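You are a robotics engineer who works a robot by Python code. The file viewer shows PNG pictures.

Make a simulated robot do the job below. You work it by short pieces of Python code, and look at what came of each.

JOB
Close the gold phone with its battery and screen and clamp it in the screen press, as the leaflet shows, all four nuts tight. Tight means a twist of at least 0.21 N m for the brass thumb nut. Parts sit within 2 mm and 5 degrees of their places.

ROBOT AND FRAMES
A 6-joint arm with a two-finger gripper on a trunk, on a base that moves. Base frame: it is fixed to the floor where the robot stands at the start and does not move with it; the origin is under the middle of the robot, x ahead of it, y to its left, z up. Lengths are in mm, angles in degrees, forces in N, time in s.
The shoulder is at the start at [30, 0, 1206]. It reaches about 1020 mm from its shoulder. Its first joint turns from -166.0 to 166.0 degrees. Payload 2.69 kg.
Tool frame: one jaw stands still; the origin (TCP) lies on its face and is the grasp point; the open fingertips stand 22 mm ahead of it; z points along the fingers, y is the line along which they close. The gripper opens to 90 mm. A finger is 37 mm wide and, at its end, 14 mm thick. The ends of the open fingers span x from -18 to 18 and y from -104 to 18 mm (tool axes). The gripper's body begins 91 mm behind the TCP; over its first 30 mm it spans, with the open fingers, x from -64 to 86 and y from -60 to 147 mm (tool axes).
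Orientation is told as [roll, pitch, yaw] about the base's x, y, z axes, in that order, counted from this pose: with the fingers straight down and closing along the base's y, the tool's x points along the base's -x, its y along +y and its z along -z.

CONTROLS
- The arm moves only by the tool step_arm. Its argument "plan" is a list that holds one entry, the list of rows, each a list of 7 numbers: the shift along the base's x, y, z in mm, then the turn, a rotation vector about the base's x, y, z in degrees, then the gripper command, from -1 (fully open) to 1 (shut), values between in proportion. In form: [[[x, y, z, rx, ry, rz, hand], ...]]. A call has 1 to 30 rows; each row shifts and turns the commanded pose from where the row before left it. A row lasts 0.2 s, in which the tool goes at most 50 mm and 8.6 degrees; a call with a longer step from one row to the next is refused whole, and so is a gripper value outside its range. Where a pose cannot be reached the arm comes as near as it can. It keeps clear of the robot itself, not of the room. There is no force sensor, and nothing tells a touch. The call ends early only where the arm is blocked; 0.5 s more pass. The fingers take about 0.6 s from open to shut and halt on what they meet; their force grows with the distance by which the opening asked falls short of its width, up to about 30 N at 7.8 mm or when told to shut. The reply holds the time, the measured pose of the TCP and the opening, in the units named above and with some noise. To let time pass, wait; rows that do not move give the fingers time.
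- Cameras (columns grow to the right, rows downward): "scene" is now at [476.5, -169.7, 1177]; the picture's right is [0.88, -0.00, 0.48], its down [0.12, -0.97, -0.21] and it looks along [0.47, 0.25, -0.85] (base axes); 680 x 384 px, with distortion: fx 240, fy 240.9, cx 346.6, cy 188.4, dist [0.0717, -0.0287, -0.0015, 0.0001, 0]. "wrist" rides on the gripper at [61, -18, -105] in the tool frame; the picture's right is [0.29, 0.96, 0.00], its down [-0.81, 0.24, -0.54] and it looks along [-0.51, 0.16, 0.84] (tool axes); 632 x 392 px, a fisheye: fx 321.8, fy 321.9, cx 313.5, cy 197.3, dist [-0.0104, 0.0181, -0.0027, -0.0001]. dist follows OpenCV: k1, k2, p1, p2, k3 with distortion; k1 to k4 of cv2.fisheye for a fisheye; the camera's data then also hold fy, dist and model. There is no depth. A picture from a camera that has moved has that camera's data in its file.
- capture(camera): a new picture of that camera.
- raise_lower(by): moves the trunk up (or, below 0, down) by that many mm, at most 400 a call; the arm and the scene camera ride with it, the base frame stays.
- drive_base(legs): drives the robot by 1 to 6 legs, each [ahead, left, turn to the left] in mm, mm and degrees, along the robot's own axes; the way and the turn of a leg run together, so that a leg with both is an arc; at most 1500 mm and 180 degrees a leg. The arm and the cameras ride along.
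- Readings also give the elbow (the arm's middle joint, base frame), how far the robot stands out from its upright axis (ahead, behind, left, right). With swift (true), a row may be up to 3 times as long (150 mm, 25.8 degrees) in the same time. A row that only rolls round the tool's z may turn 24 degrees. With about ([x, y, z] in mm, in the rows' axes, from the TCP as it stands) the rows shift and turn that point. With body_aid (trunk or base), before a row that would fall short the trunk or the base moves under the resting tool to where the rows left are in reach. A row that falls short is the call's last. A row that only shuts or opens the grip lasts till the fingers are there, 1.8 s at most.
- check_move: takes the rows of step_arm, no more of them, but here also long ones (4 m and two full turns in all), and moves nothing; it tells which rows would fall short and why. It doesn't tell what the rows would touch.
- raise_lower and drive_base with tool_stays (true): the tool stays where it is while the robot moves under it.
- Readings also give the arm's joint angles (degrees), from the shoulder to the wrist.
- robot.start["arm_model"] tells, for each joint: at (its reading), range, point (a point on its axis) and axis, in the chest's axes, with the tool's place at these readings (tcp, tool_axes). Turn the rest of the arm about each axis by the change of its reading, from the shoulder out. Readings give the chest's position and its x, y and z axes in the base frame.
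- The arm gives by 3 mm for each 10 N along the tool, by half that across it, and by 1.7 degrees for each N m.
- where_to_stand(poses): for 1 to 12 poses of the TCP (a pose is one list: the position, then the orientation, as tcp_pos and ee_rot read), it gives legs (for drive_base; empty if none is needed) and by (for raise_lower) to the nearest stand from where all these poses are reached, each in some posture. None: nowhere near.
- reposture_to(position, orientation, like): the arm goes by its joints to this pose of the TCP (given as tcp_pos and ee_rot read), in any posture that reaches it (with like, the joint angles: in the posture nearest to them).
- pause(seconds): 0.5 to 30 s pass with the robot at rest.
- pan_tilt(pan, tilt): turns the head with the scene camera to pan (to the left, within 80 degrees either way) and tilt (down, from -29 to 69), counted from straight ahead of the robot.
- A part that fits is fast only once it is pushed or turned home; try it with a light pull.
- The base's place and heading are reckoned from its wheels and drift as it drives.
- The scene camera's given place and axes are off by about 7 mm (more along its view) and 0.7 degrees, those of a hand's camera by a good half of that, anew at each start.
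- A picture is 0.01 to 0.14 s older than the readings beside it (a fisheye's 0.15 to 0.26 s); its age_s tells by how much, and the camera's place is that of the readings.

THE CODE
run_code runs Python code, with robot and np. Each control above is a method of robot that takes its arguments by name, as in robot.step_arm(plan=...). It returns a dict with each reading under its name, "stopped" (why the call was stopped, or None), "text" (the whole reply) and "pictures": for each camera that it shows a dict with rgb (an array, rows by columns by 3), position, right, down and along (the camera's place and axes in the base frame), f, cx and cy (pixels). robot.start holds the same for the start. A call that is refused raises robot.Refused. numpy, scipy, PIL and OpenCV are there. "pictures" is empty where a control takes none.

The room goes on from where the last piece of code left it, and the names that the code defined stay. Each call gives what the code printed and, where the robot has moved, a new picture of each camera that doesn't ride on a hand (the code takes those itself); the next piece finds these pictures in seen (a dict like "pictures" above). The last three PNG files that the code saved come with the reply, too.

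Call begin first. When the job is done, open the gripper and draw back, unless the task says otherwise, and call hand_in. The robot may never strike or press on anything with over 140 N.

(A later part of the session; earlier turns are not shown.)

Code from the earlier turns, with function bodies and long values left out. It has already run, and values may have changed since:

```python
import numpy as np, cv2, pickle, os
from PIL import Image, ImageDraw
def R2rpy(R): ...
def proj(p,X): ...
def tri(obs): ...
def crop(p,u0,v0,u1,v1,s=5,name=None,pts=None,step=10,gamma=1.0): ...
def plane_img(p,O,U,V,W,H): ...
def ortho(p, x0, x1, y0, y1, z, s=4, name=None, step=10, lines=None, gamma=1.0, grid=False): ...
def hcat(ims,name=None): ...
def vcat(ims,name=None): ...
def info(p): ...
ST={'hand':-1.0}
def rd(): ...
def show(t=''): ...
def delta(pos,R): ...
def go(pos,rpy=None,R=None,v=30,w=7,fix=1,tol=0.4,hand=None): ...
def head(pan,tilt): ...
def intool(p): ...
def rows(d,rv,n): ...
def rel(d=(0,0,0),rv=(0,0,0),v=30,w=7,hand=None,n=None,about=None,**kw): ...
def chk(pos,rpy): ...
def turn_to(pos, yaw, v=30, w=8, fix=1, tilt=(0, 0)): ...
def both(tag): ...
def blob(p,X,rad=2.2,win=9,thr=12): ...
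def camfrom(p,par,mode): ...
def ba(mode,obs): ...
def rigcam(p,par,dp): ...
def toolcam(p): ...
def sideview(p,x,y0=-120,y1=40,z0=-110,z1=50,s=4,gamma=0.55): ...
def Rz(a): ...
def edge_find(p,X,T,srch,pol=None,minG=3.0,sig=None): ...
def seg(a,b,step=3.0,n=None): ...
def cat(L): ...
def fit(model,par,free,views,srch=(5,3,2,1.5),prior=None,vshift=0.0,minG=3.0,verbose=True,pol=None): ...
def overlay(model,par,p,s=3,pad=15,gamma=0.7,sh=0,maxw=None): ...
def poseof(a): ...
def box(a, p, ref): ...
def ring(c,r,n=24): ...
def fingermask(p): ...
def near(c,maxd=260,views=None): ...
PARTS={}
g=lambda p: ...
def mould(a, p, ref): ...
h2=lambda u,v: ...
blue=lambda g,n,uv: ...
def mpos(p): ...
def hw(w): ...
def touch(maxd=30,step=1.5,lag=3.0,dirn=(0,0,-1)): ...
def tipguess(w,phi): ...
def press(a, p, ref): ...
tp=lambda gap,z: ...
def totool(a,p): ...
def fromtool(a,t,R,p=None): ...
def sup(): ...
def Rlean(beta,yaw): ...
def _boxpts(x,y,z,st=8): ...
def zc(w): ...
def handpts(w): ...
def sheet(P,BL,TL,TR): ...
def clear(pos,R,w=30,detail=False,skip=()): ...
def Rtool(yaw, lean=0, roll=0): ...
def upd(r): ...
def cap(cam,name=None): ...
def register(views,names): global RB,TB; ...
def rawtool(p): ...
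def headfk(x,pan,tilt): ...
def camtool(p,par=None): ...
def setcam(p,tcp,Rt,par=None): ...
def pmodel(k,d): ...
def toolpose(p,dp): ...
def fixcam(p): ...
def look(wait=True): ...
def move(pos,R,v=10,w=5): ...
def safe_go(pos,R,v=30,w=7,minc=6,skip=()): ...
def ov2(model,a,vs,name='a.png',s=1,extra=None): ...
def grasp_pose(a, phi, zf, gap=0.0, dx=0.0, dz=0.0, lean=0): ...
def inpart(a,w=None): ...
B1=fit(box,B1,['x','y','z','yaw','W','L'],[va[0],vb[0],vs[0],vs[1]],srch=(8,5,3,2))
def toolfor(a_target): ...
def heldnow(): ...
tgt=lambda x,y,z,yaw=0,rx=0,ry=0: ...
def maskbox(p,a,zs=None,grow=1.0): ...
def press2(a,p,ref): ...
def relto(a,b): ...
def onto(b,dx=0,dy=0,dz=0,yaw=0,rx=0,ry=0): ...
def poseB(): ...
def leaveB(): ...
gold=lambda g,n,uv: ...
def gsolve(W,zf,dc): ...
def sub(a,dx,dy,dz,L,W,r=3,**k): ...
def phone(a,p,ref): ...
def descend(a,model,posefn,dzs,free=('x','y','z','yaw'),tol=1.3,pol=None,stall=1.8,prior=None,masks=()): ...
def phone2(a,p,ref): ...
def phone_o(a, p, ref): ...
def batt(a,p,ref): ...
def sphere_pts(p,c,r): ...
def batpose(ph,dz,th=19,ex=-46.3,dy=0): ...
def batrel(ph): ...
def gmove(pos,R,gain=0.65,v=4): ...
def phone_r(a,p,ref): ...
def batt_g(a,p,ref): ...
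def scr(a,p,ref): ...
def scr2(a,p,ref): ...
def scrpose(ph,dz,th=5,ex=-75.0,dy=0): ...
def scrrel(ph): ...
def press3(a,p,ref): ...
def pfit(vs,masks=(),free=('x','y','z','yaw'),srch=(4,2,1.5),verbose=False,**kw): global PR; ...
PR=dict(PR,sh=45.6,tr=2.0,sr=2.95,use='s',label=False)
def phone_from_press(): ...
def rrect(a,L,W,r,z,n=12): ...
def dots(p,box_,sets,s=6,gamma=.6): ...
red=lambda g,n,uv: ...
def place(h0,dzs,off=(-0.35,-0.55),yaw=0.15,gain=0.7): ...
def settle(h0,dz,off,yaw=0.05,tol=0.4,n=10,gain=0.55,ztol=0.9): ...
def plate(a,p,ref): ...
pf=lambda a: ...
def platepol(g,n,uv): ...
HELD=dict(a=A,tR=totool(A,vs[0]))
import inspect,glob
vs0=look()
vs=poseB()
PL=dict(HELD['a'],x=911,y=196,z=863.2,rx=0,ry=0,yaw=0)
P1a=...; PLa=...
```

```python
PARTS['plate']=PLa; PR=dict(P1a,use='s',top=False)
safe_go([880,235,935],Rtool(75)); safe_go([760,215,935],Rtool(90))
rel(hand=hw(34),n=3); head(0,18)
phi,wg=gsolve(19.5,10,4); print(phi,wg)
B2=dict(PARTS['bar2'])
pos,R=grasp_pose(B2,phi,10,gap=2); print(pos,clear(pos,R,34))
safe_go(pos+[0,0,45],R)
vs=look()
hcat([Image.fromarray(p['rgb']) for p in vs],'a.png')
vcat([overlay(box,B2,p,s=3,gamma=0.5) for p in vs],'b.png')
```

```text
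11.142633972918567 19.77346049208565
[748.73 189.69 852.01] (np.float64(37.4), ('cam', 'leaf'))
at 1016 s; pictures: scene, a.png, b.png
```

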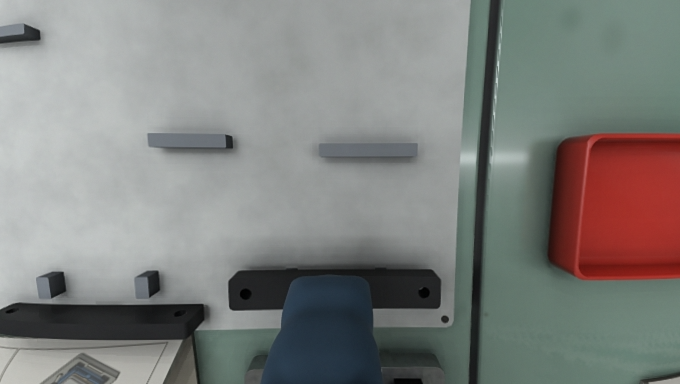

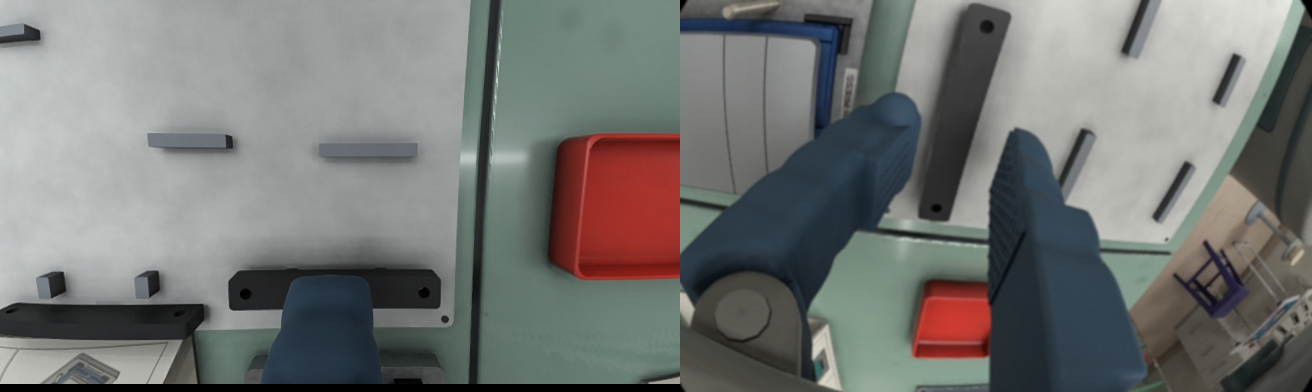

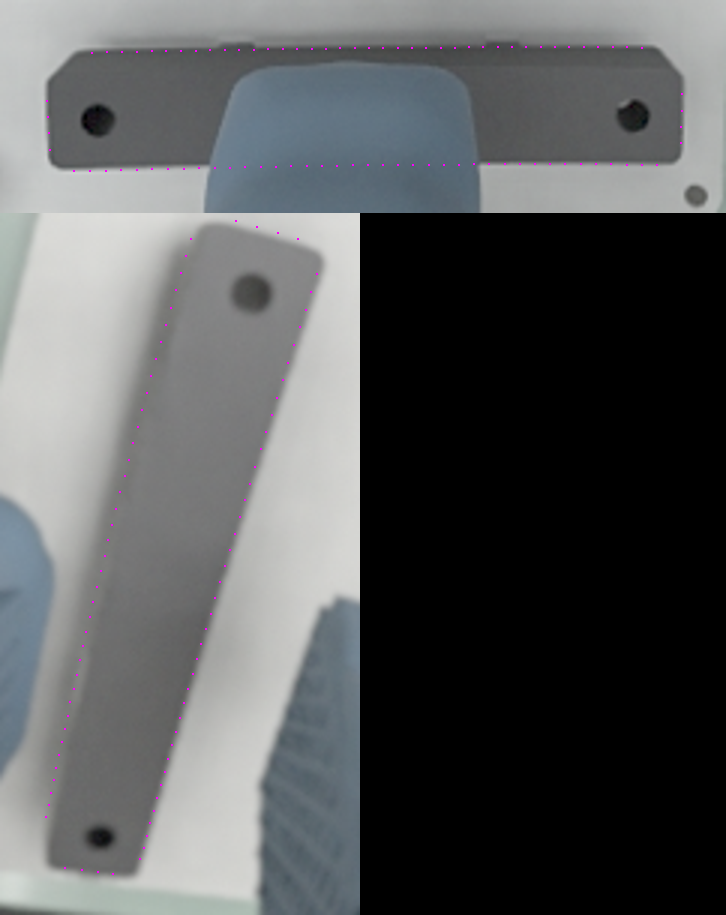

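```python
src='''
def bar(a,p,ref):
    c,R=poseof(a); out=[]; use=a.get('use','bh')
    if 'h' in use:
        for s in (1,-1):
            X,T=ring([s*a['hx'],0,0],a['hr'],24); out.append((X@R.T+c,T@R.T))
    if 'b' in use: out.append(box(dict(a,step=2.5),p,ref))
    return cat(out)
'''
open('/workdir/runs/start0/lib13.py','w').write(src); exec(src)
B2=dict(B2,hx=53,hr=3.4,use='bh',h=10)
B2=fit(bar,B2,['x','y','z','yaw','L','W','h','hx','hr'],vs,srch=(3,2,1.5),vshift=0.5,verbose=2,minG=2)
hcat([overlay(bar,B2,p,s=3,gamma=0.5,sh=B2['_sh'][i]) for i,p in enumerate(vs)],'b.png')
```

```text
{'x': 757.8, 'y': 189.69, 'z': 841.94, 'yaw': 89.8, 'L': 125.84, 'W': 19.67, 'h': 10.07, 'hx': 53.09, 'hr': 3.08} n [101, 107] med 0.08 in 0.92 shift [[-0.0, -0.0, 0.1], [0.0, 1.0, -0.7]]
at 1016 s; pictures: b.png
```

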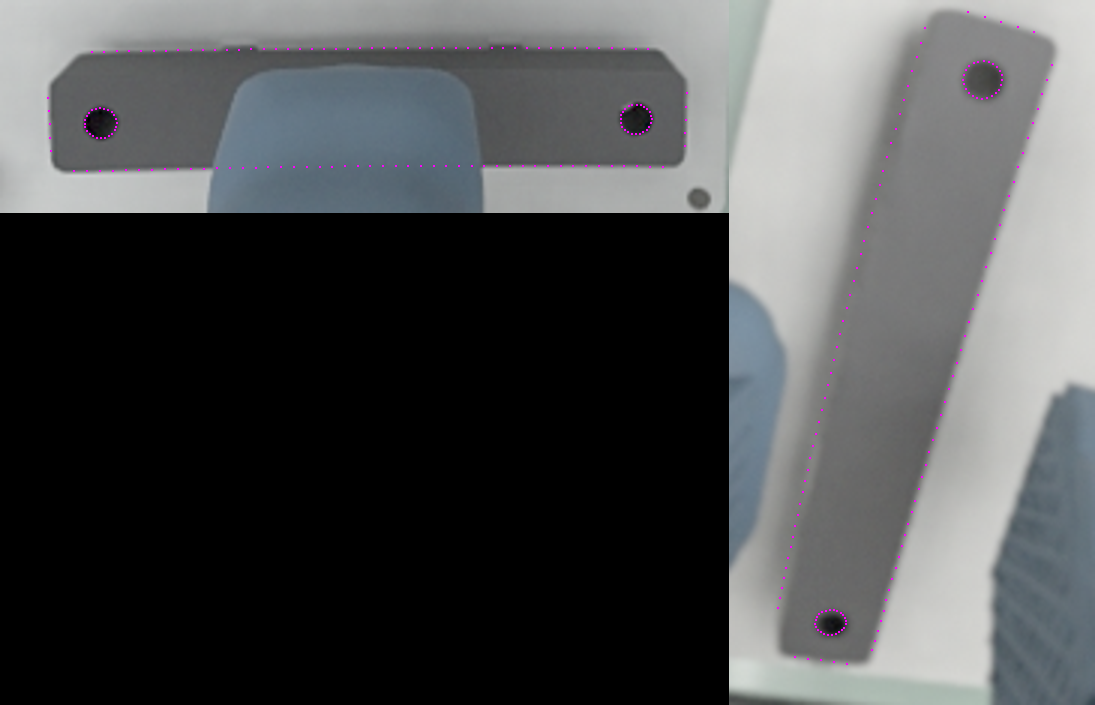

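```python
B2=dict(B2,L=125.8,W=19.8,h=10,hx=53,hr=3.1)
phi=10.0; zf=9.5
pf=lambda a:grasp_pose(a,phi,zf,gap=1.2)
B2,vs=descend(B2,bar,pf,[25,15,14,7,2,0])
hcat([Image.fromarray(p['rgb']) for p in vs],'a.png')
```

```text
25 err [-0.27 -0.5  -0.74] fixtip [-0.6, 14.0, 12.0] capsule [-0.6, -28.2, 15.5] relrot [10.4, 0.2, -0.1] 33.9
15 err [0.65 0.   1.28] fixtip [-0.1, 12.8, 4.0] capsule [-0.2, -29.4, 7.9] relrot [9.9, 0.3, -0.1] 33.9
14 err [ 0.51  0.31 -0.09] fixtip [0.4, 12.9, 1.6] capsule [0.4, -29.3, 5.5] relrot [9.9, -0.3, -0.0] 33.9
7 err [-0.94  0.84 -0.4 ] fixtip [0.9, 14.3, -5.7] capsule [0.9, -27.9, -1.9] relrot [10.0, -0.2, -0.1] 33.9
2 err [ 0.2  -0.43  0.39] fixtip [-0.5, 13.1, -9.9] capsule [-0.6, -29.1, -6.1] relrot [10.0, 0.3, -0.1] 33.9
0 err [ 0.04 -0.1  -0.71] fixtip [-0.2, 13.2, -13.0] capsule [-0.2, -29.0, -9.1] relrot [9.9, 0.3, -0.1] 33.9
at 1022 s; pictures: scene, a.png
```

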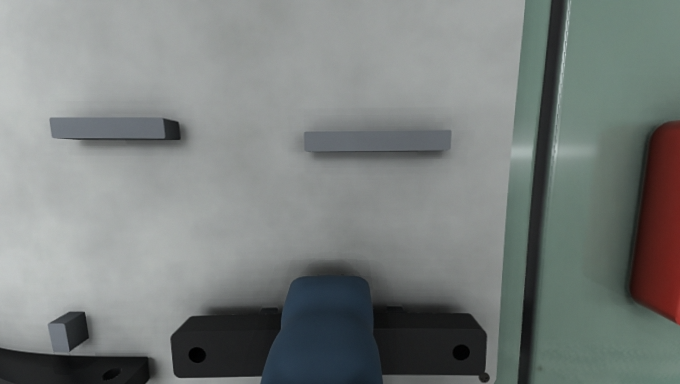

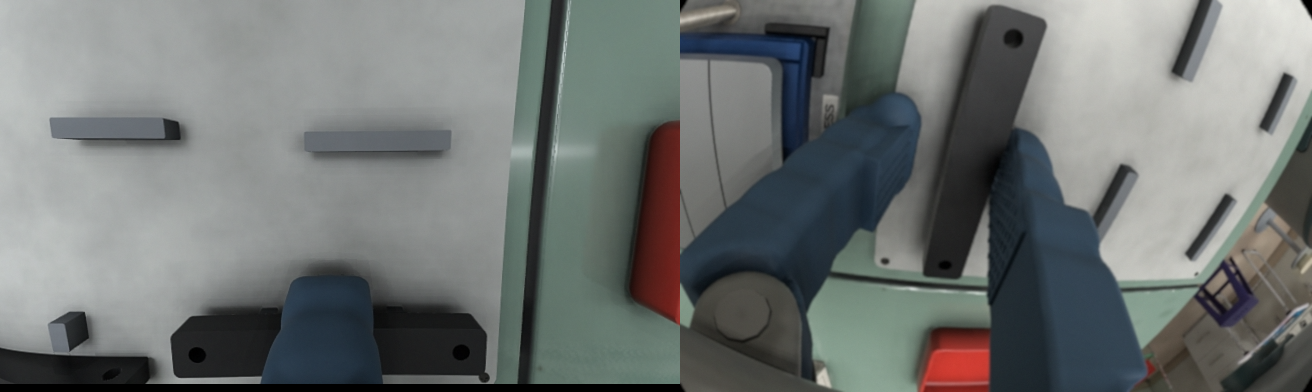

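```python
rel(hand=hw(23),n=4); rel(hand=hw(19),n=3); show(); rel(hand=hw(13),n=4); show()
rel([0,0,12],v=3); show()
vs=look()
a=fit(bar,dict(B2,z=B2['z']+12,x=B2['x']-1.2),['x','y','z','yaw','rx','ry'],vs,srch=(5,3,2,1.5),minG=2)
print(*inpart(a))
hcat([overlay(bar,a,p,s=2.2,gamma=0.5) for i,p in enumerate(vs)],'b.png')
```

```text
pos [748.51 189.86 851.89] rpy [10.9   0.   90.28] w 19.9 q [-15.6, 37.0, 0.0, 104.7, 3.9, 48.8, -77.5] t 1024.7
 pos [748.55 189.54 851.69] rpy [11.    0.   90.28] w 19.0 q [-15.6, 37.0, 0.0, 104.7, 3.8, 48.8, -77.6] t 1025.9
 pos [749.11 190.35 864.29] rpy [11.    0.   90.28] w 19.0 q [-15.6, 35.8, 0.0, 104.4, 3.7, 50.3, -77.4] t 1027.1
{'x': 756.96, 'y': 190.05, 'z': 854.25, 'yaw': 90.11, 'rx': -1.92, 'ry': 0.1} n [108, 75] med 0.26 in 0.84 
fixtip [0.1, 12.3, -12.1] capsule [0.2, -16.0, -4.9] relrot [12.9, -0.1, 0.2]
at 1027 s; pictures: scene, b.png
```

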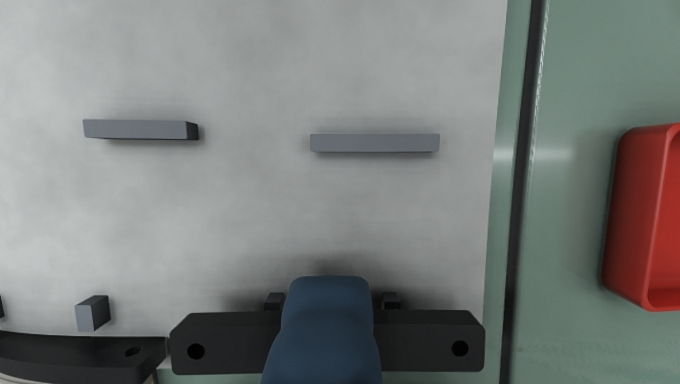

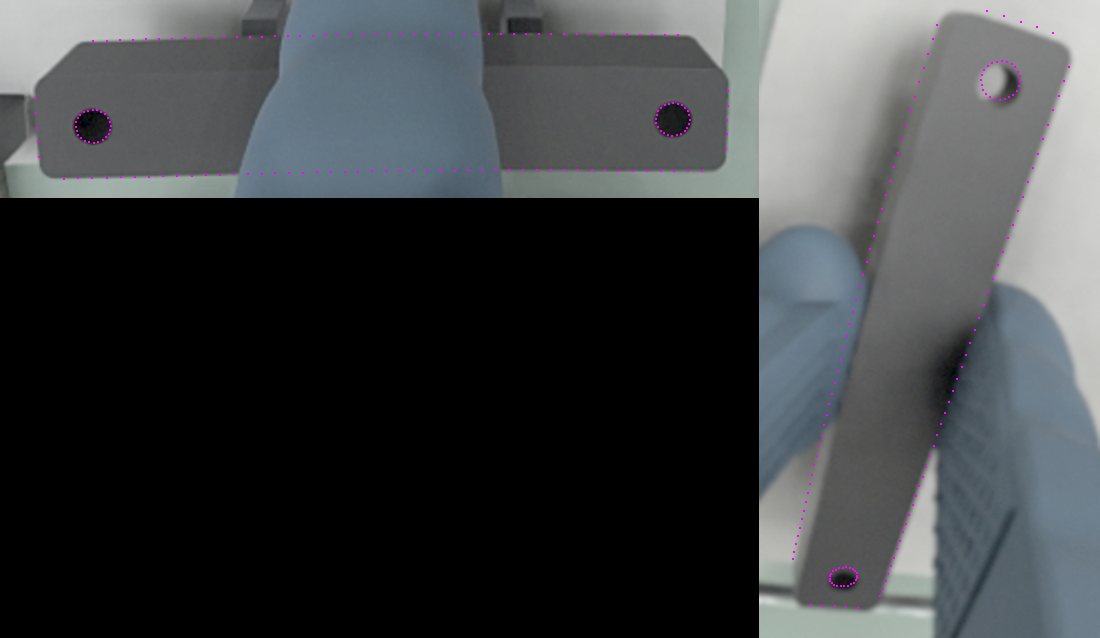

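```python
rel([0,0,40],v=10)
res=[]
for i in range(3):
    vs=look()
    a0=dict(a,z=ST['pos'][2]-9.9,x=ST['pos'][0]+8,y=ST['pos'][1],both=True,rx=0)
    a1=fit(bar,a0,['x','y','z','yaw','rx','ry'],[vs[0]],srch=(3,2,1.5,1.0),minG=0.8,verbose=False)
    a2=fit(bar,a1,['x','y','z','yaw','rx','ry'],[vs[1]],srch=(5,3,2,1.5),minG=0.8,verbose=False)
    for aa in(a1,a2):
        t,Rr=totool(aa,vs[0]); print(t.round(2),[round(aa[k],2) for k in('rx','ry','yaw')])
show()
hcat([overlay(bar,a1,vs[0],s=2.2,gamma=0.5),overlay(bar,a2,vs[1],s=2.2,gamma=0.5)],'b.png')
```

```text
[ 0.42 -9.11  7.35] [np.float64(-2.23), np.float64(-0.19), np.float64(90.32)]
[-0.87 -9.3   7.83] [np.float64(-0.74), np.float64(-0.22), np.float64(90.02)]
[ 0.42 -9.12  7.34] [np.float64(-2.12), np.float64(-0.19), np.float64(90.34)]
[-0.87 -9.3   7.82] [np.float64(-0.68), np.float64(-0.23), np.float64(90.03)]
[ 0.39 -9.11  7.36] [np.float64(-2.26), np.float64(-0.14), np.float64(90.29)]
[-0.87 -9.31  7.83] [np.float64(-0.7), np.float64(-0.23), np.float64(90.03)]
 pos [749.92 190.66 902.71] rpy [11.    0.   90.28] w 19.0 q [-15.6, 32.2, 0.0, 103.3, 3.5, 55.0, -77.0] t 1029.5
at 1030 s; pictures: scene, b.png
```

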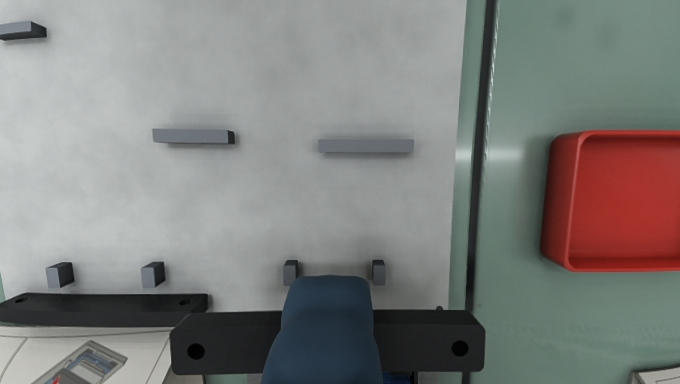

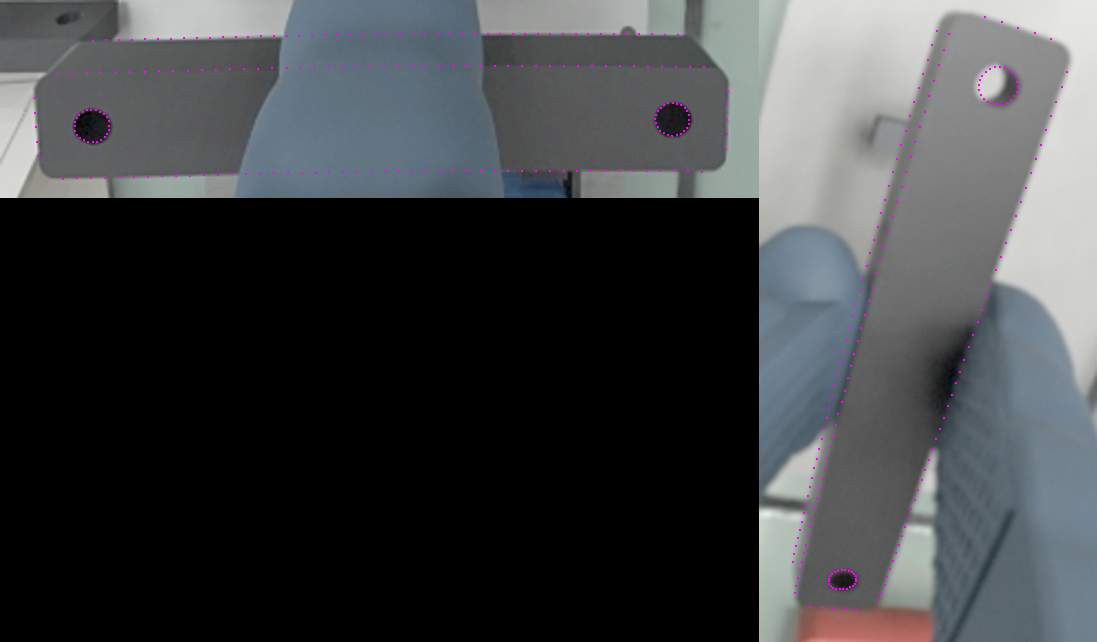

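```python
vs=look()
a1=fit(bar,dict(a1,rx=-1.0),['x','y','z','yaw','ry'],[vs[0]],srch=(2,1.5,1.0),minG=0.8)
a2=fit(bar,dict(a2,rx=-1.0),['x','y','z','yaw','ry'],[vs[1]],srch=(2,1.5,1.0),minG=0.8)
HELD=dict(a=a1,tR=totool(a1,vs[0])); HELDW=dict(a=a2,tR=totool(a2,vs[1]))
for dx in(48,-48):
    for dz in(40.3,60,75):
        pos,R=toolfor(onto(PR,dx,0,dz,yaw=90)); print(dx,dz,pos.round(1),R2rpy(R).round(1),clear(pos,R,20,detail=True))
pos,R=toolfor(onto(PR,-48,0,41,yaw=-90)); print(pos.round(1),R2rpy(R).round(1),clear(pos,R,20,detail=True))
for roll in(0,3,5,8): print(roll,clear([950,195.5,883],Rtool(90,0,roll),20,detail=True))
```

```text
{'x': 757.5, 'y': 190.15, 'z': 893.82, 'yaw': 90.5, 'ry': -0.37} n [133] med 0.28 in 0.89 
{'x': 757.56, 'y': 191.58, 'z': 893.24, 'yaw': 90.01, 'ry': -0.19} n [105] med 0.11 in 0.91 
48 40.3 [952.1 196.2 881.7] [12.   0.4 90. ] {('mov', 'wall'): 21, ('body', 'wall'): -1, ('cam', 'wall'): 23, ('wrist', 'wall'): -12}
48 60 [952.1 196.2 901.4] [12.   0.4 90. ] {('mov', 'wall'): 21, ('body', 'wall'): -1, ('cam', 'wall'): 23, ('wrist', 'wall'): -12}
48 75 [952.1 196.2 916.4] [12.   0.4 90. ] {('mov', 'wall'): 21, ('body', 'wall'): -1, ('cam', 'wall'): 23, ('wrist', 'wall'): -12}
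-48 40.3 [856.1 195.9 881.7] [12.   0.4 90. ] {('cam', 'leaf'): 8}
-48 60 [856.1 195.9 901.4] [12.   0.4 90. ] {('cam', 'leaf'): 7}
-48 75 [856.1 195.9 916.4] [12.   0.4 90. ] {('cam', 'leaf'): 7}
[870.9 194.7 882.4] [ 12.    0.4 -90. ] {}
0 {('cam', 'leaf'): 27}
3 {('body', 'wall'): 29, ('wrist', 'wall'): 28}
5 {('body', 'wall'): 23, ('wrist', 'wall'): 19}
8 {('mov', 'wall'): 29, ('body', 'wall'): 13, ('wrist', 'wall'): 7}
at 1030 s; pictures: scene
```

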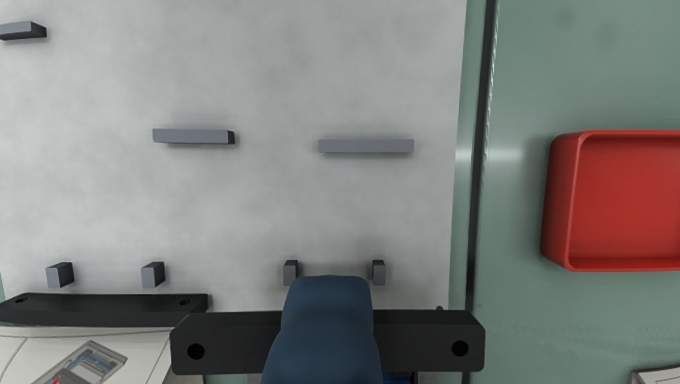

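```python
safe_go([735,200,935],Rtool(90,0,11),v=15)
safe_go([735,200,935],Rtool(0,0,11),w=7)
safe_go([745,200,935],Rtool(-90,0,11),w=7)
pos,R=toolfor(onto(PR,-48,0,45.6+10+22,yaw=-90))
safe_go(pos,R,v=15); show()
vs=look()
hcat([Image.fromarray(p['rgb']) for p in vs],'a.png')
```

```text
pos [871.02 195.14 917.29] rpy [ 12.     0.1  -89.92] w 19.0 q [-15.3, 33.8, 0.0, 97.7, -5.2, 36.7, 109.1] t 1039.1
at 1039 s; pictures: scene, a.png
```

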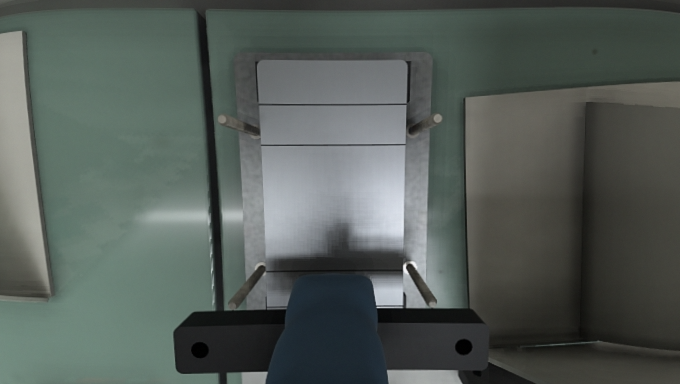

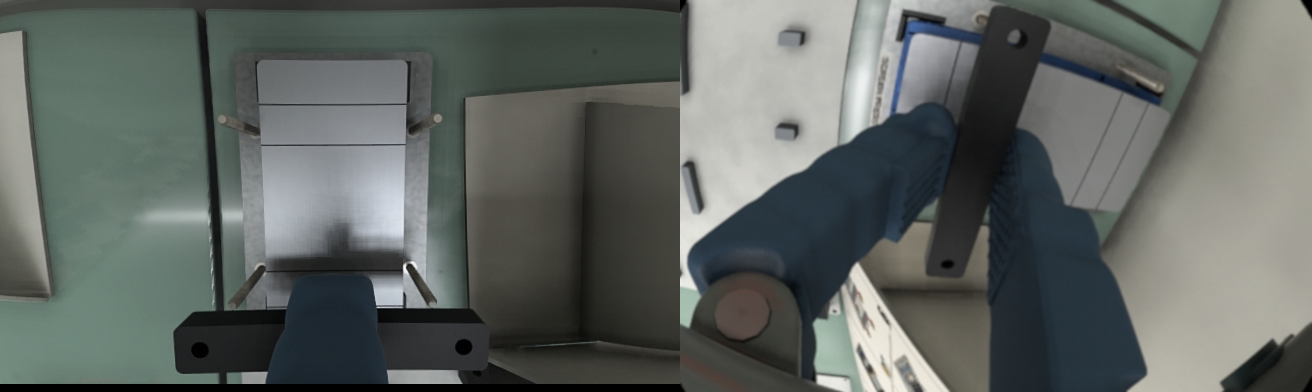

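```python
src='''
def barrel(vs,dx,masks=(),verbose=False,tips=True):
    # the held bar against the press, both from the same head picture
    p=vs[0]; A=heldnow()
    A=fit(bar,A,['x','y','z','yaw','ry'],[p],srch=(6,3,1.5,1.0),minG=0.8,verbose=verbose,prior=dict(z=1,ry=1))
    q=maskbox(p,A)
    for m in masks: q=maskbox(q,m)
    P=fit(press3,dict(PR,use='s',s0=14,s1=42),['x','y','z','yaw','rx','ry'],[q],srch=(6,3,2,1.5),minG=2,verbose=verbose,prior=dict(rx=.7,ry=.7,z=1))
    c,R=poseof(A); cp,Rp=poseof(P); out=[]
    for s in(1,-1):
        hb=Rp.T@(c+R@[s*53,0,-10]-cp); out.append(hb-[dx,np.sign(hb[1])*53,45.6])
    out=np.array(sorted(out,key=lambda e:0)); 
    if np.sin(np.radians(A['yaw']))<0: out=out[::-1]
    return A,P,out   # rows: left hole, right hole (bottom rim centre against the stud tip)
'''
open('/workdir/runs/start0/lib13.py','a').write(src); exec(src)
A,P,e=barrel(vs,-48,verbose=True); print(e, relto(A,P))
hcat([overlay(bar,A,vs[0],s=2,gamma=0.5),overlay(press3,P,vs[0],s=2.6,gamma=0.6)],'b.png')
```

```text
{'x': 863.69, 'y': 193.73, 'z': 908.35, 'yaw': -89.8, 'ry': -0.11} n [136] med 0.23 in 1.00 
{'x': 911.09, 'y': 195.19, 'z': 832.62, 'yaw': 0.26, 'rx': -0.24, 'ry': 0.29} n [124] med 0.19 in 0.92 
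[[ 0.33 -1.54 20.01]
 [ 0.22 -1.54 19.77]] (array([-47.8 ,  -1.57,  75.49]), array([  0.39,   0.13, -90.06]))
at 1039 s; pictures: b.png
```

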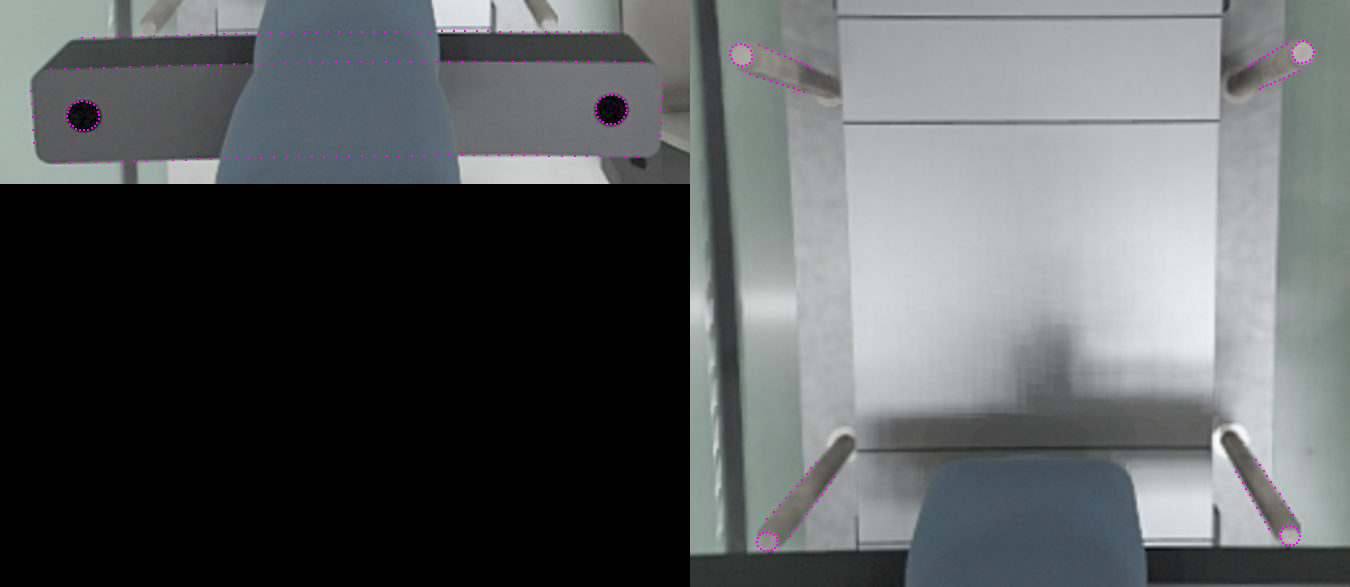

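```python
src='''
def baralign(dx,dz,n=6,tol=0.35,gain=0.7,masks=(),off=(0,0)):
    for i in range(n):
        vs=look(); A,P,e=barrel(vs,dx,masks); m=e.mean(0)-[off[0],off[1],dz]; yaw=np.degrees(-(e[0,0]-e[1,0])/106)
        print(i,e.round(2).tolist(),'yaw %.2f'%yaw,ST['pos'].round(1))
        if max(abs(m[:2]))<tol and abs(m[2])<1.0 and abs(yaw)<0.25: break
        if i==n-1: break
        rel(-m*[gain,gain,1 if abs(m[2])>3 else gain],[0,0,-yaw*gain],v=4)
    return vs,A,P,e
'''
open('/workdir/runs/start0/lib13.py','a').write(src); exec(src)
vs,A,P,e=baralign(-48,10,n=3)
vs,A,P,e=baralign(-48,3,n=6)
im1=overlay(bar,A,vs[0],s=2,gamma=0.5,pad=40); 
im2=Image.fromarray((255*(vs[1]['rgb']/255.)**0.6).astype(np.uint8)).crop((270,0,400,100)).resize((780,600),Image.BICUBIC)
hcat([im1,im2],'b.png')
```

```text
0 [[0.6, -1.83, 20.54], [0.44, -1.83, 20.34]] yaw -0.09 [870.6 194.6 917.7]
1 [[-0.17, -0.56, 9.89], [-0.5, -0.56, 9.85]] yaw -0.18 [869.7 195.5 906.7]
2 [[-0.67, -0.18, 9.83], [0.08, -0.18, 9.81]] yaw 0.40 [869.8 196.2 907.1]
0 [[-0.69, -0.23, 9.89], [-0.02, -0.22, 9.69]] yaw 0.36 [869.8 196.2 907.1]
1 [[-0.29, -0.71, 3.46], [-0.56, -0.7, 3.55]] yaw -0.15 [870.  195.8 900.7]
2 [[-0.29, 0.03, 2.97], [-0.53, 0.03, 2.99]] yaw -0.13 [869.6 196.7 900.3]
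3 [[0.71, -0.24, 2.05], [0.6, -0.24, 2.28]] yaw -0.06 [870.8 195.9 899.4]
4 [[0.7, 0.43, 3.69], [0.53, 0.43, 3.77]] yaw -0.09 [870.6 196.8 901. ]
5 [[-0.8, 0.01, 3.16], [-0.06, 0.01, 3.31]] yaw 0.40 [869.6 196.3 900.4]
at 1046 s; pictures: scene, b.png
```

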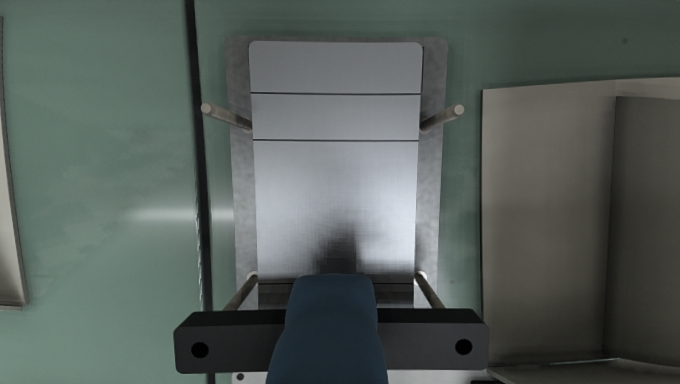

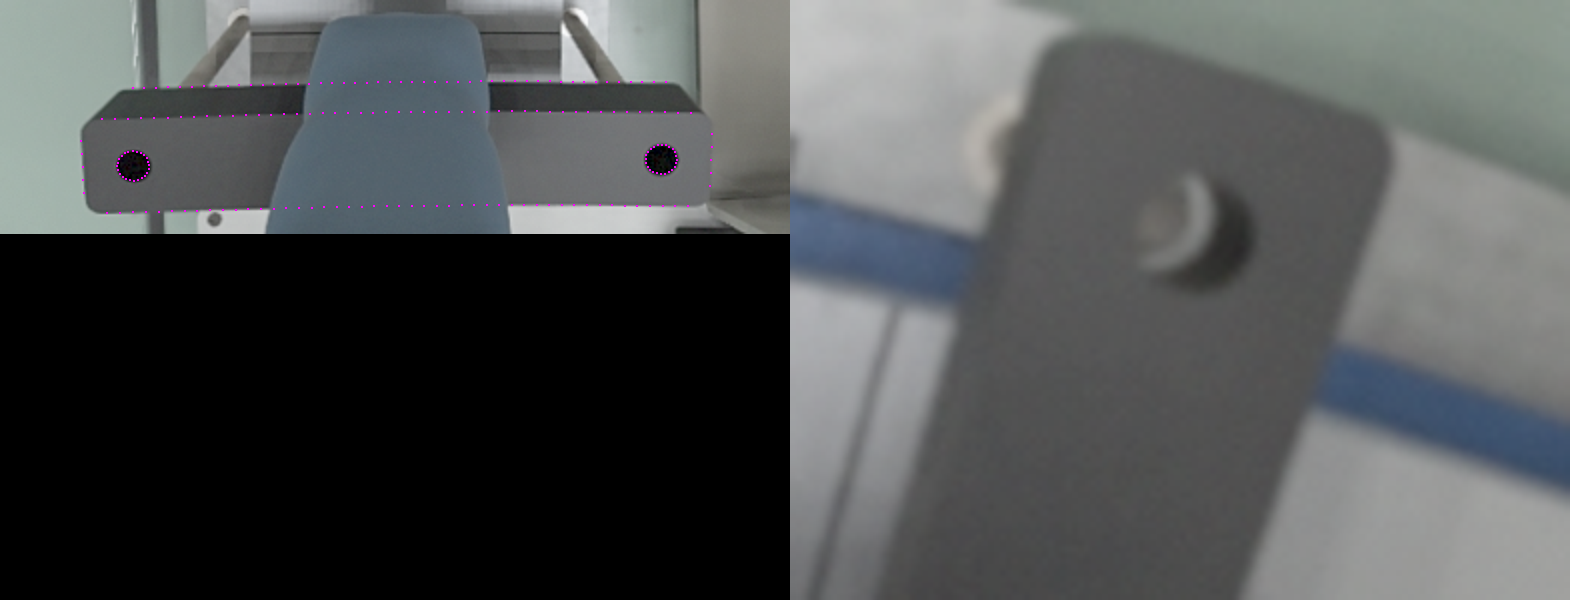

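```python
z0=ST['pos'][2]; tot=0
rel([0.3,0,-1.5],n=1); tot=1.5
for i in range(5):
    rel([0,0,-1.5],n=1); tot+=1.5
    vs=look(); A,P,e=barrel(vs,-48); print(tot,round(z0-ST['pos'][2],1),e.round(2).tolist(),ST['w'])
    if abs(e[0,2]-e[1,2])>1.5 or e[:,2].mean()-(3.2-tot)>2: print('halt'); break
im1=overlay(bar,A,vs[0],s=2,gamma=0.5,pad=40); 
im2=Image.fromarray((255*(vs[1]['rgb']/255.)**0.6).astype(np.uint8)).crop((270,0,400,100)).resize((780,600),Image.BICUBIC)
hcat([im1,im2],'b.png')
```

```text
3.0 2.8 [[-0.99, -0.02, -0.04], [0.31, -0.01, 0.92]] 19.0
4.5 4.9 [[-0.71, -0.49, -1.77], [0.05, -0.49, -1.36]] 19.0
6.0 6.1 [[-0.6, 0.16, -3.3], [-0.05, 0.16, -3.2]] 19.0
7.5 8.4 [[0.13, -0.36, -5.27], [0.96, -0.36, -4.77]] 19.0
9.0 9.7 [[0.09, -0.56, -6.96], [0.98, -0.56, -6.31]] 19.0
at 1051 s; pictures: scene, b.png
```

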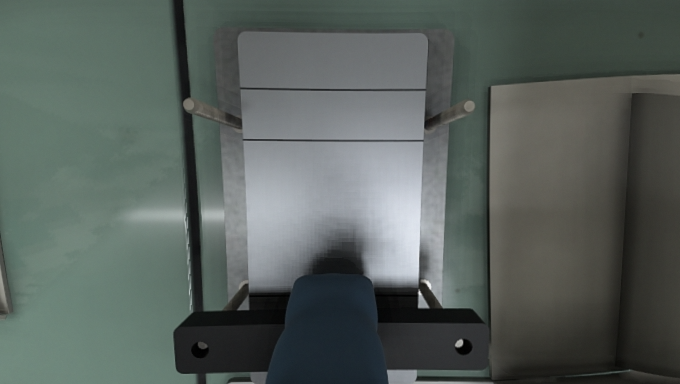

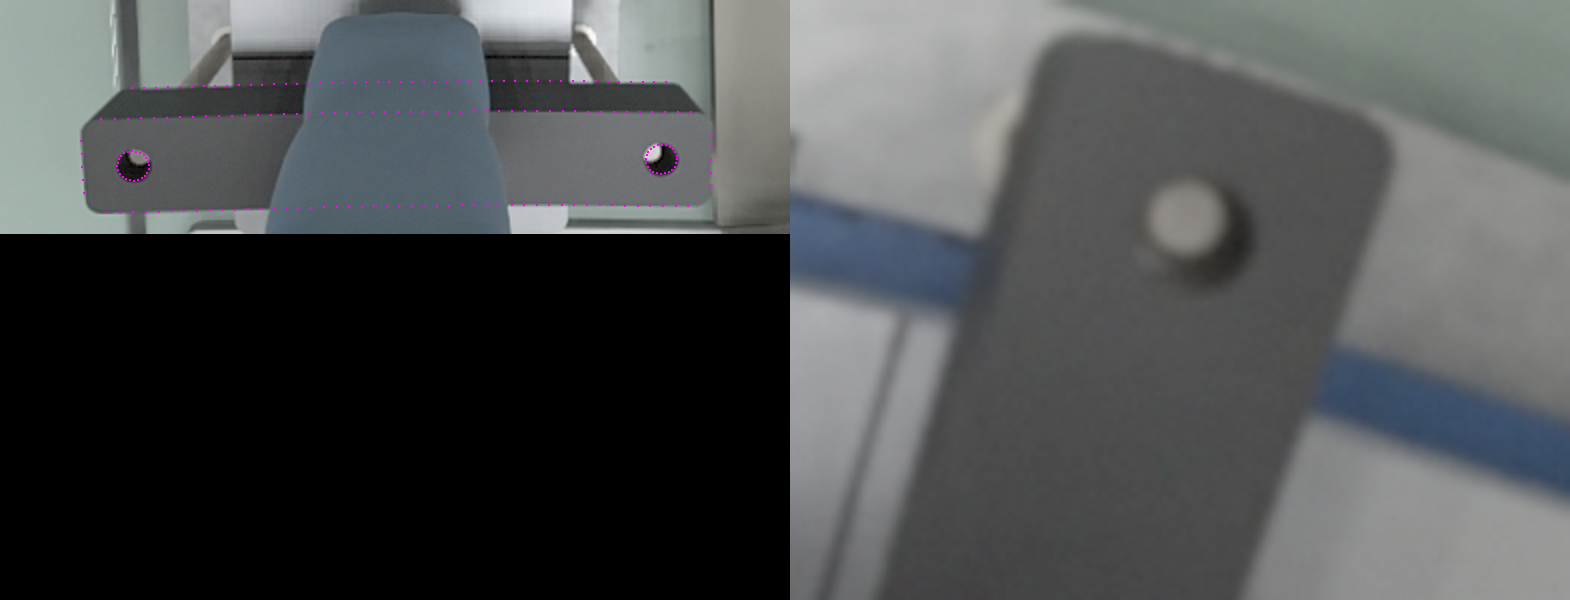

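```python
for i in range(3): rel([0,0,-1.6],n=1)
vs=look(); A,P,e=barrel(vs,-48); print(e.round(2).tolist()); show()
rel(hand=hw(23.5),n=4); show()
rel([1.0,0,2],n=2); rel([0,0,12],v=3); rel([0,0,25],v=10)
vs=look()
hcat([Image.fromarray(p['rgb']) for p in vs],'a.png')
```

```text
[[-0.85, 0.25, -11.06], [0.19, 0.26, -10.0]]
 pos [869.76 196.48 886.12] rpy [ 12.     0.   -89.52] w 19.0 q [-15.5, 36.5, 0.0, 98.5, -5.7, 33.3, 109.4] t 1053.1
 pos [869.08 197.15 888.09] rpy [ 11.9    0.4  -89.52] w 23.2 q [-15.2, 36.4, 0.0, 98.6, -4.8, 33.3, 108.5] t 1054.5
at 1058 s; pictures: scene, a.png
```

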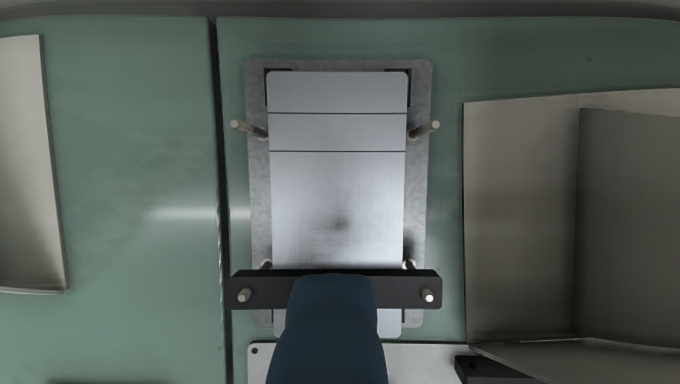

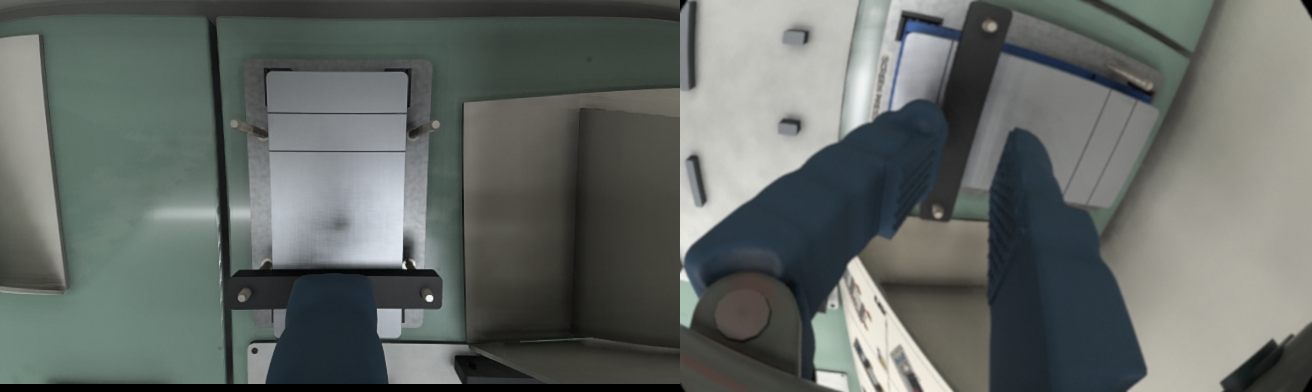

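```python
BF=dict(B2,x=863.3,y=195.5,z=872.8,yaw=-90,rx=0,ry=0,both=False,use='b')
def inspect_press(p,bars=(),verbose=True):
    q=p
    for m in (PARTS['plate'],)+tuple(bars): q=maskbox(q,m)
    P1=fit(press3,dict(PR,use='sb',top=True),['x','y','z','yaw','rx','ry'],[q],srch=(5,3,2,1.5),prior=dict(z=1,rx=.7,ry=.7),verbose=verbose)
    q=p
    for m in bars: q=maskbox(q,m)
    a0=dict(PARTS['plate'],**onto(P1,0,0,30.3),top=True) if False else dict(PARTS['plate'],x=P1['x'],y=P1['y'],z=P1['z']+30.3,rx=P1['rx'],ry=P1['ry'],yaw=P1['yaw'],top=True)
    a=fit(plate,a0,['x','y','z','yaw'],[q],pol=platepol,srch=(5,3,2,1.5),prior=dict(z=.5),verbose=verbose)
    print('plate',relto(a,P1)); out=[]
    for b in bars:
        bb=fit(bar,dict(b,rx=0,ry=0),['x','y','z','yaw'],[p],srch=(5,3,2,1.5),prior=dict(z=1.5),verbose=verbose); print('bar',relto(bb,P1)); out.append(bb)
    return P1,a,out
P1,a,bb=inspect_press(vs[0],[BF])
hcat([overlay(plate,a,vs[0],s=2.5),overlay(bar,bb[0],vs[0],s=3)],'a.png')
```

```text
{'x': 911.41, 'y': 195.17, 'z': 832.23, 'yaw': 0.16, 'rx': 0.0, 'ry': 0.2} n [131] med 0.14 in 0.89 
{'x': 909.45, 'y': 194.72, 'z': 862.94, 'yaw': 0.15} n [119] med 0.11 in 1.00 
plate (array([-2.07, -0.44, 30.71]), array([ 0.  , -0.  , -0.01]))
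{'x': 864.63, 'y': 196.77, 'z': 875.08, 'yaw': -89.47} n [55] med 0.41 in 0.71 
bar (array([-46.93,   1.73,  42.68]), array([  0.2 ,  -0.  , -89.63]))
at 1058 s; pictures: a.png
```

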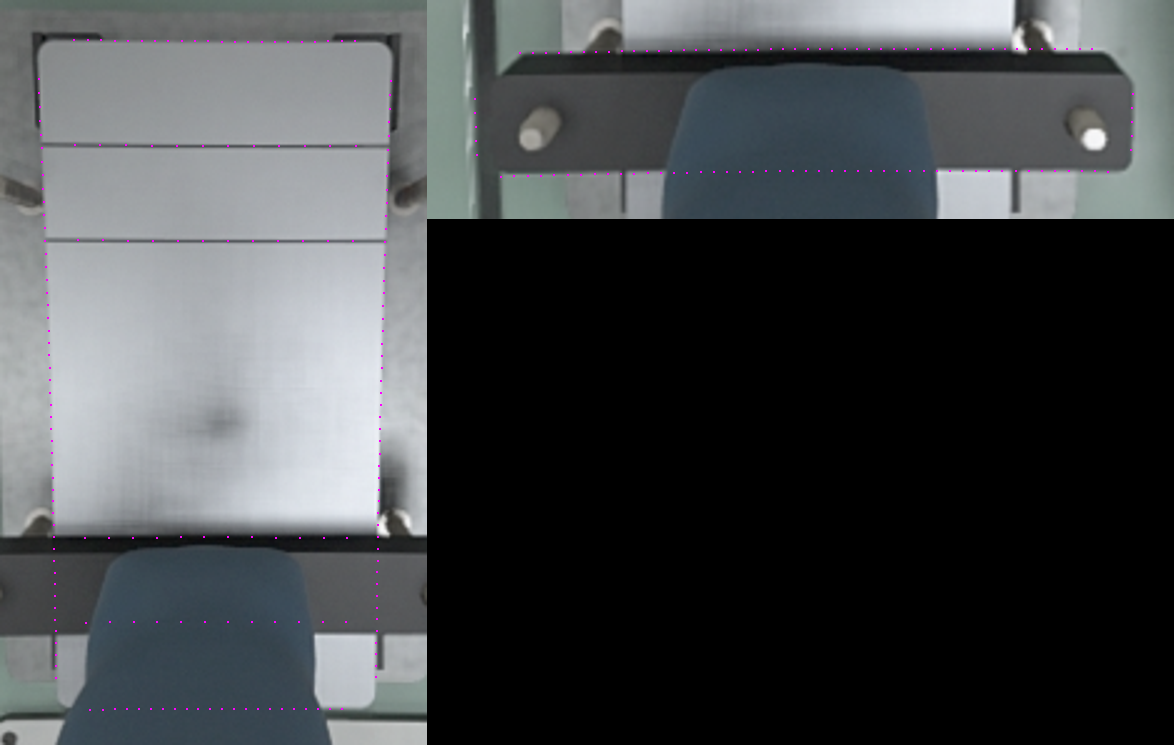

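```python
print({k:(round(float(x),1) if isinstance(x,(int,float)) else x) for k,x in PARTS['pad'].items() if k!='_sh'})
BF=dict(BF,z=873)
rel(hand=hw(6),n=3)
safe_go([870,230,935],Rtool(-60)); safe_go([905,270,930],Rtool(0))
head(0,30)
print(clear([911,282,862],Rtool(0),6,detail=True))
safe_go([911,282,900],Rtool(0),v=15); safe_go([911,282,862],Rtool(0),v=10)
vs=look()
Image.fromarray((255*(vs[0]['rgb']/255.)**0.6).astype(np.uint8)).crop((140,150,540,384)).resize((1600,936),Image.BICUBIC).save('a.png')
```

```text
{'x': 623.6, 'y': -460.9, 'z': 836.6, 'yaw': -1.3, 'L': 155.8, 'W': 76.4, 'h': 5.0, 'r': 5.0, 'rx': 0.0, 'ry': 0.0, 'top': 1.0}
{('head', 'leaf2'): 9, ('head', 'low'): 29}
at 1066 s; pictures: scene, a.png
```

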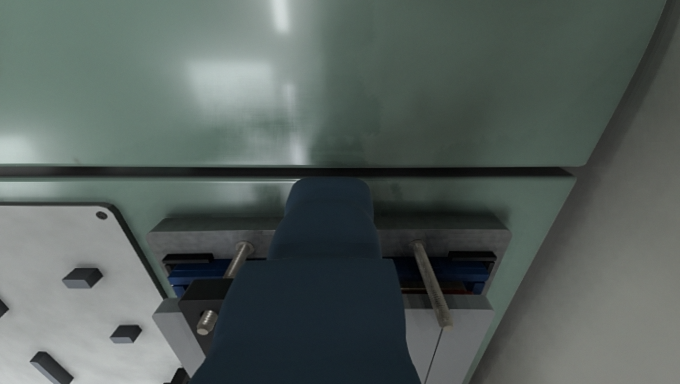

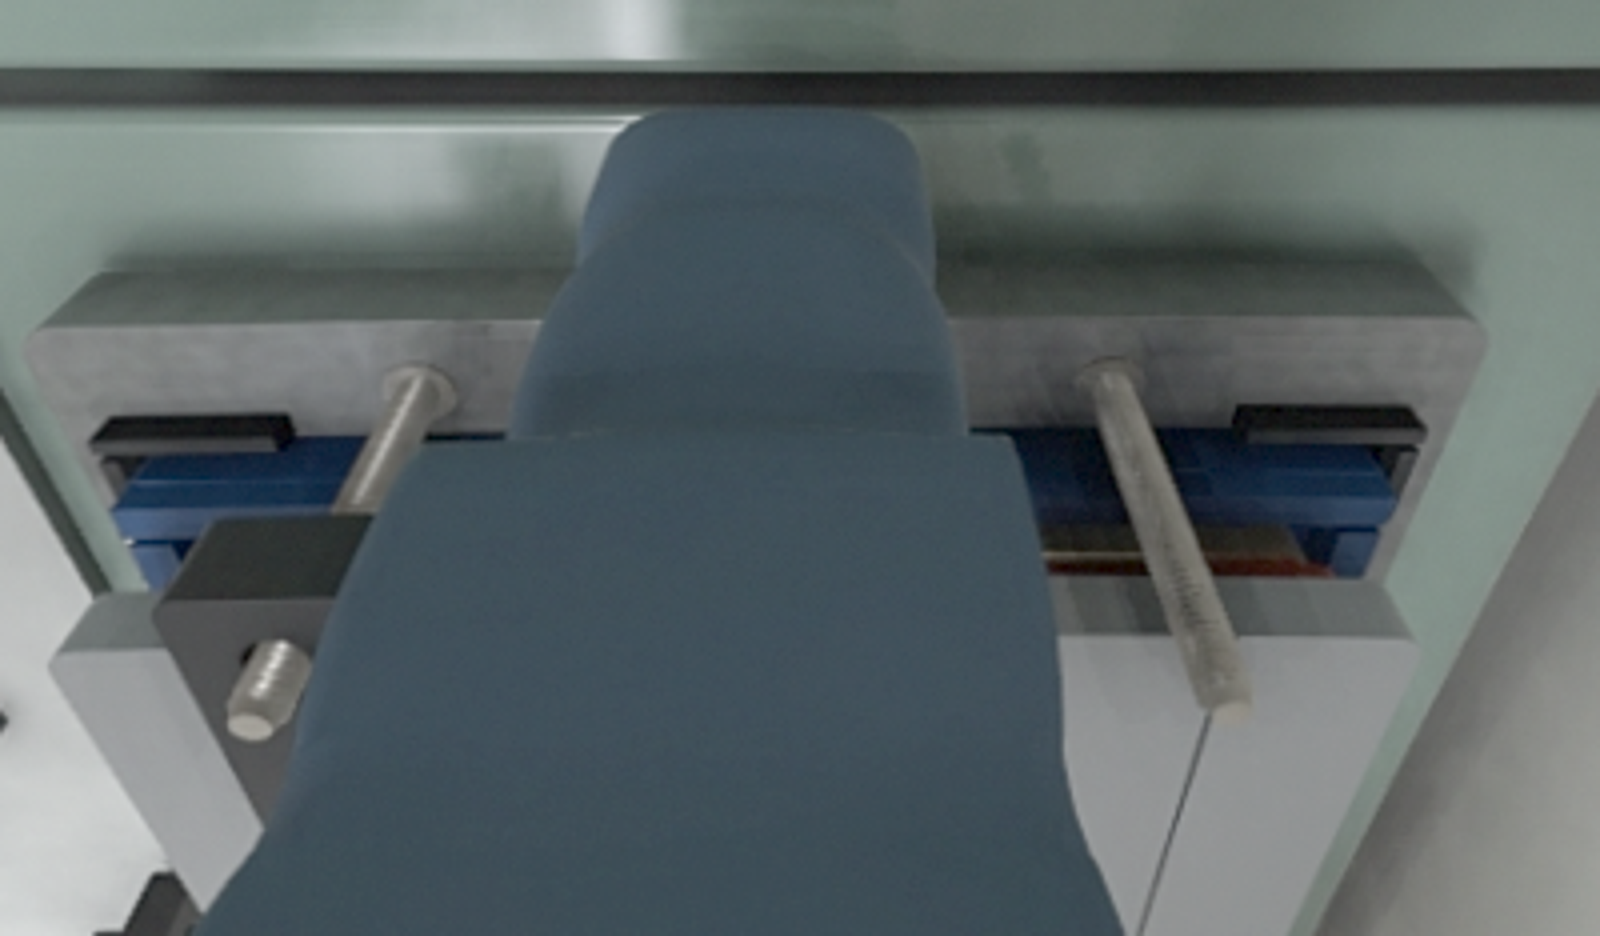

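```python
p=vs[0]
def outline(a,z,n=10):
    L,W,r=a['L']/2,a['W']/2,a['r']; P=[]
    for k,(sx,sy) in enumerate(((1,1),(-1,1),(-1,-1),(1,-1))):
        for t in np.linspace(0,90,n): an=np.radians(90*k+t); P.append([sx*(L-r)+r*np.cos(an),sy*(W-r)+r*np.sin(an),z])
    P=np.array(P+[P[0]]); P=np.concatenate([np.linspace(P[i],P[i+1],max(2,int(np.linalg.norm(P[i+1]-P[i])/2)),endpoint=False) for i in range(len(P)-1)])
    c,R=poseof(a); return P@R.T+c
def draw(p,sets,box_,s=8,gamma=0.55):
    u0,v0,u1,v1=box_; im=Image.fromarray((255*(p['rgb']/255.)**gamma).astype(np.uint8)).crop(box_).resize((int((u1-u0)*s),int((v1-v0)*s)),Image.BICUBIC); d=ImageDraw.Draw(im)
    for X,col in sets:
        for u,v in proj(p,X):
            x=(u-u0+.5)*s; y=(v-v0+.5)*s; d.rectangle([x-1,y-1,x+.5,y+.5],fill=col)
    return im
q=maskbox(maskbox(p,dict(PARTS['plate'],x=909.3)),BF)
Ps=fit(press3,dict(PR,use='sb',top=True,studs=(0,2),s0=4,s1=40),['x','y','z','yaw','rx','ry'],[q],srch=(5,3,2,1.5),prior=dict(z=1,rx=.7,ry=.7,yaw=.3))
def on(P,part,dx,dy,dz): c,R=poseof(P); q=c+R@[dx,dy,dz]; return dict(part,x=q[0],y=q[1],z=q[2],yaw=P['yaw'],rx=P['rx'],ry=P['ry'])
pd=on(Ps,PARTS['pad'],0.35,-0.6,22.2); pl=on(Ps,dict(PARTS['plate'],r=5),-2.0,-0.3,30.3); ph=on(Ps,dict(L=150.8,W=71.35,r=10),-0.4,-0.75,17)
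sets=[(outline(pd,-5),(0,255,0)),(outline(pl,0),(255,0,255)),(outline(pl,-8),(255,0,255)),(outline(ph,0),(255,255,0)),(press3(Ps,p,Ps)[0],(0,255,255))]
draw(p,sets,(390,215,520,335),s=10).save('a.png')
```

```text
{'x': 912.32, 'y': 194.41, 'z': 832.29, 'yaw': 0.28, 'rx': -0.1, 'ry': -0.11} n [36] med 0.10 in 0.97
at 1066 s; pictures: a.png
```

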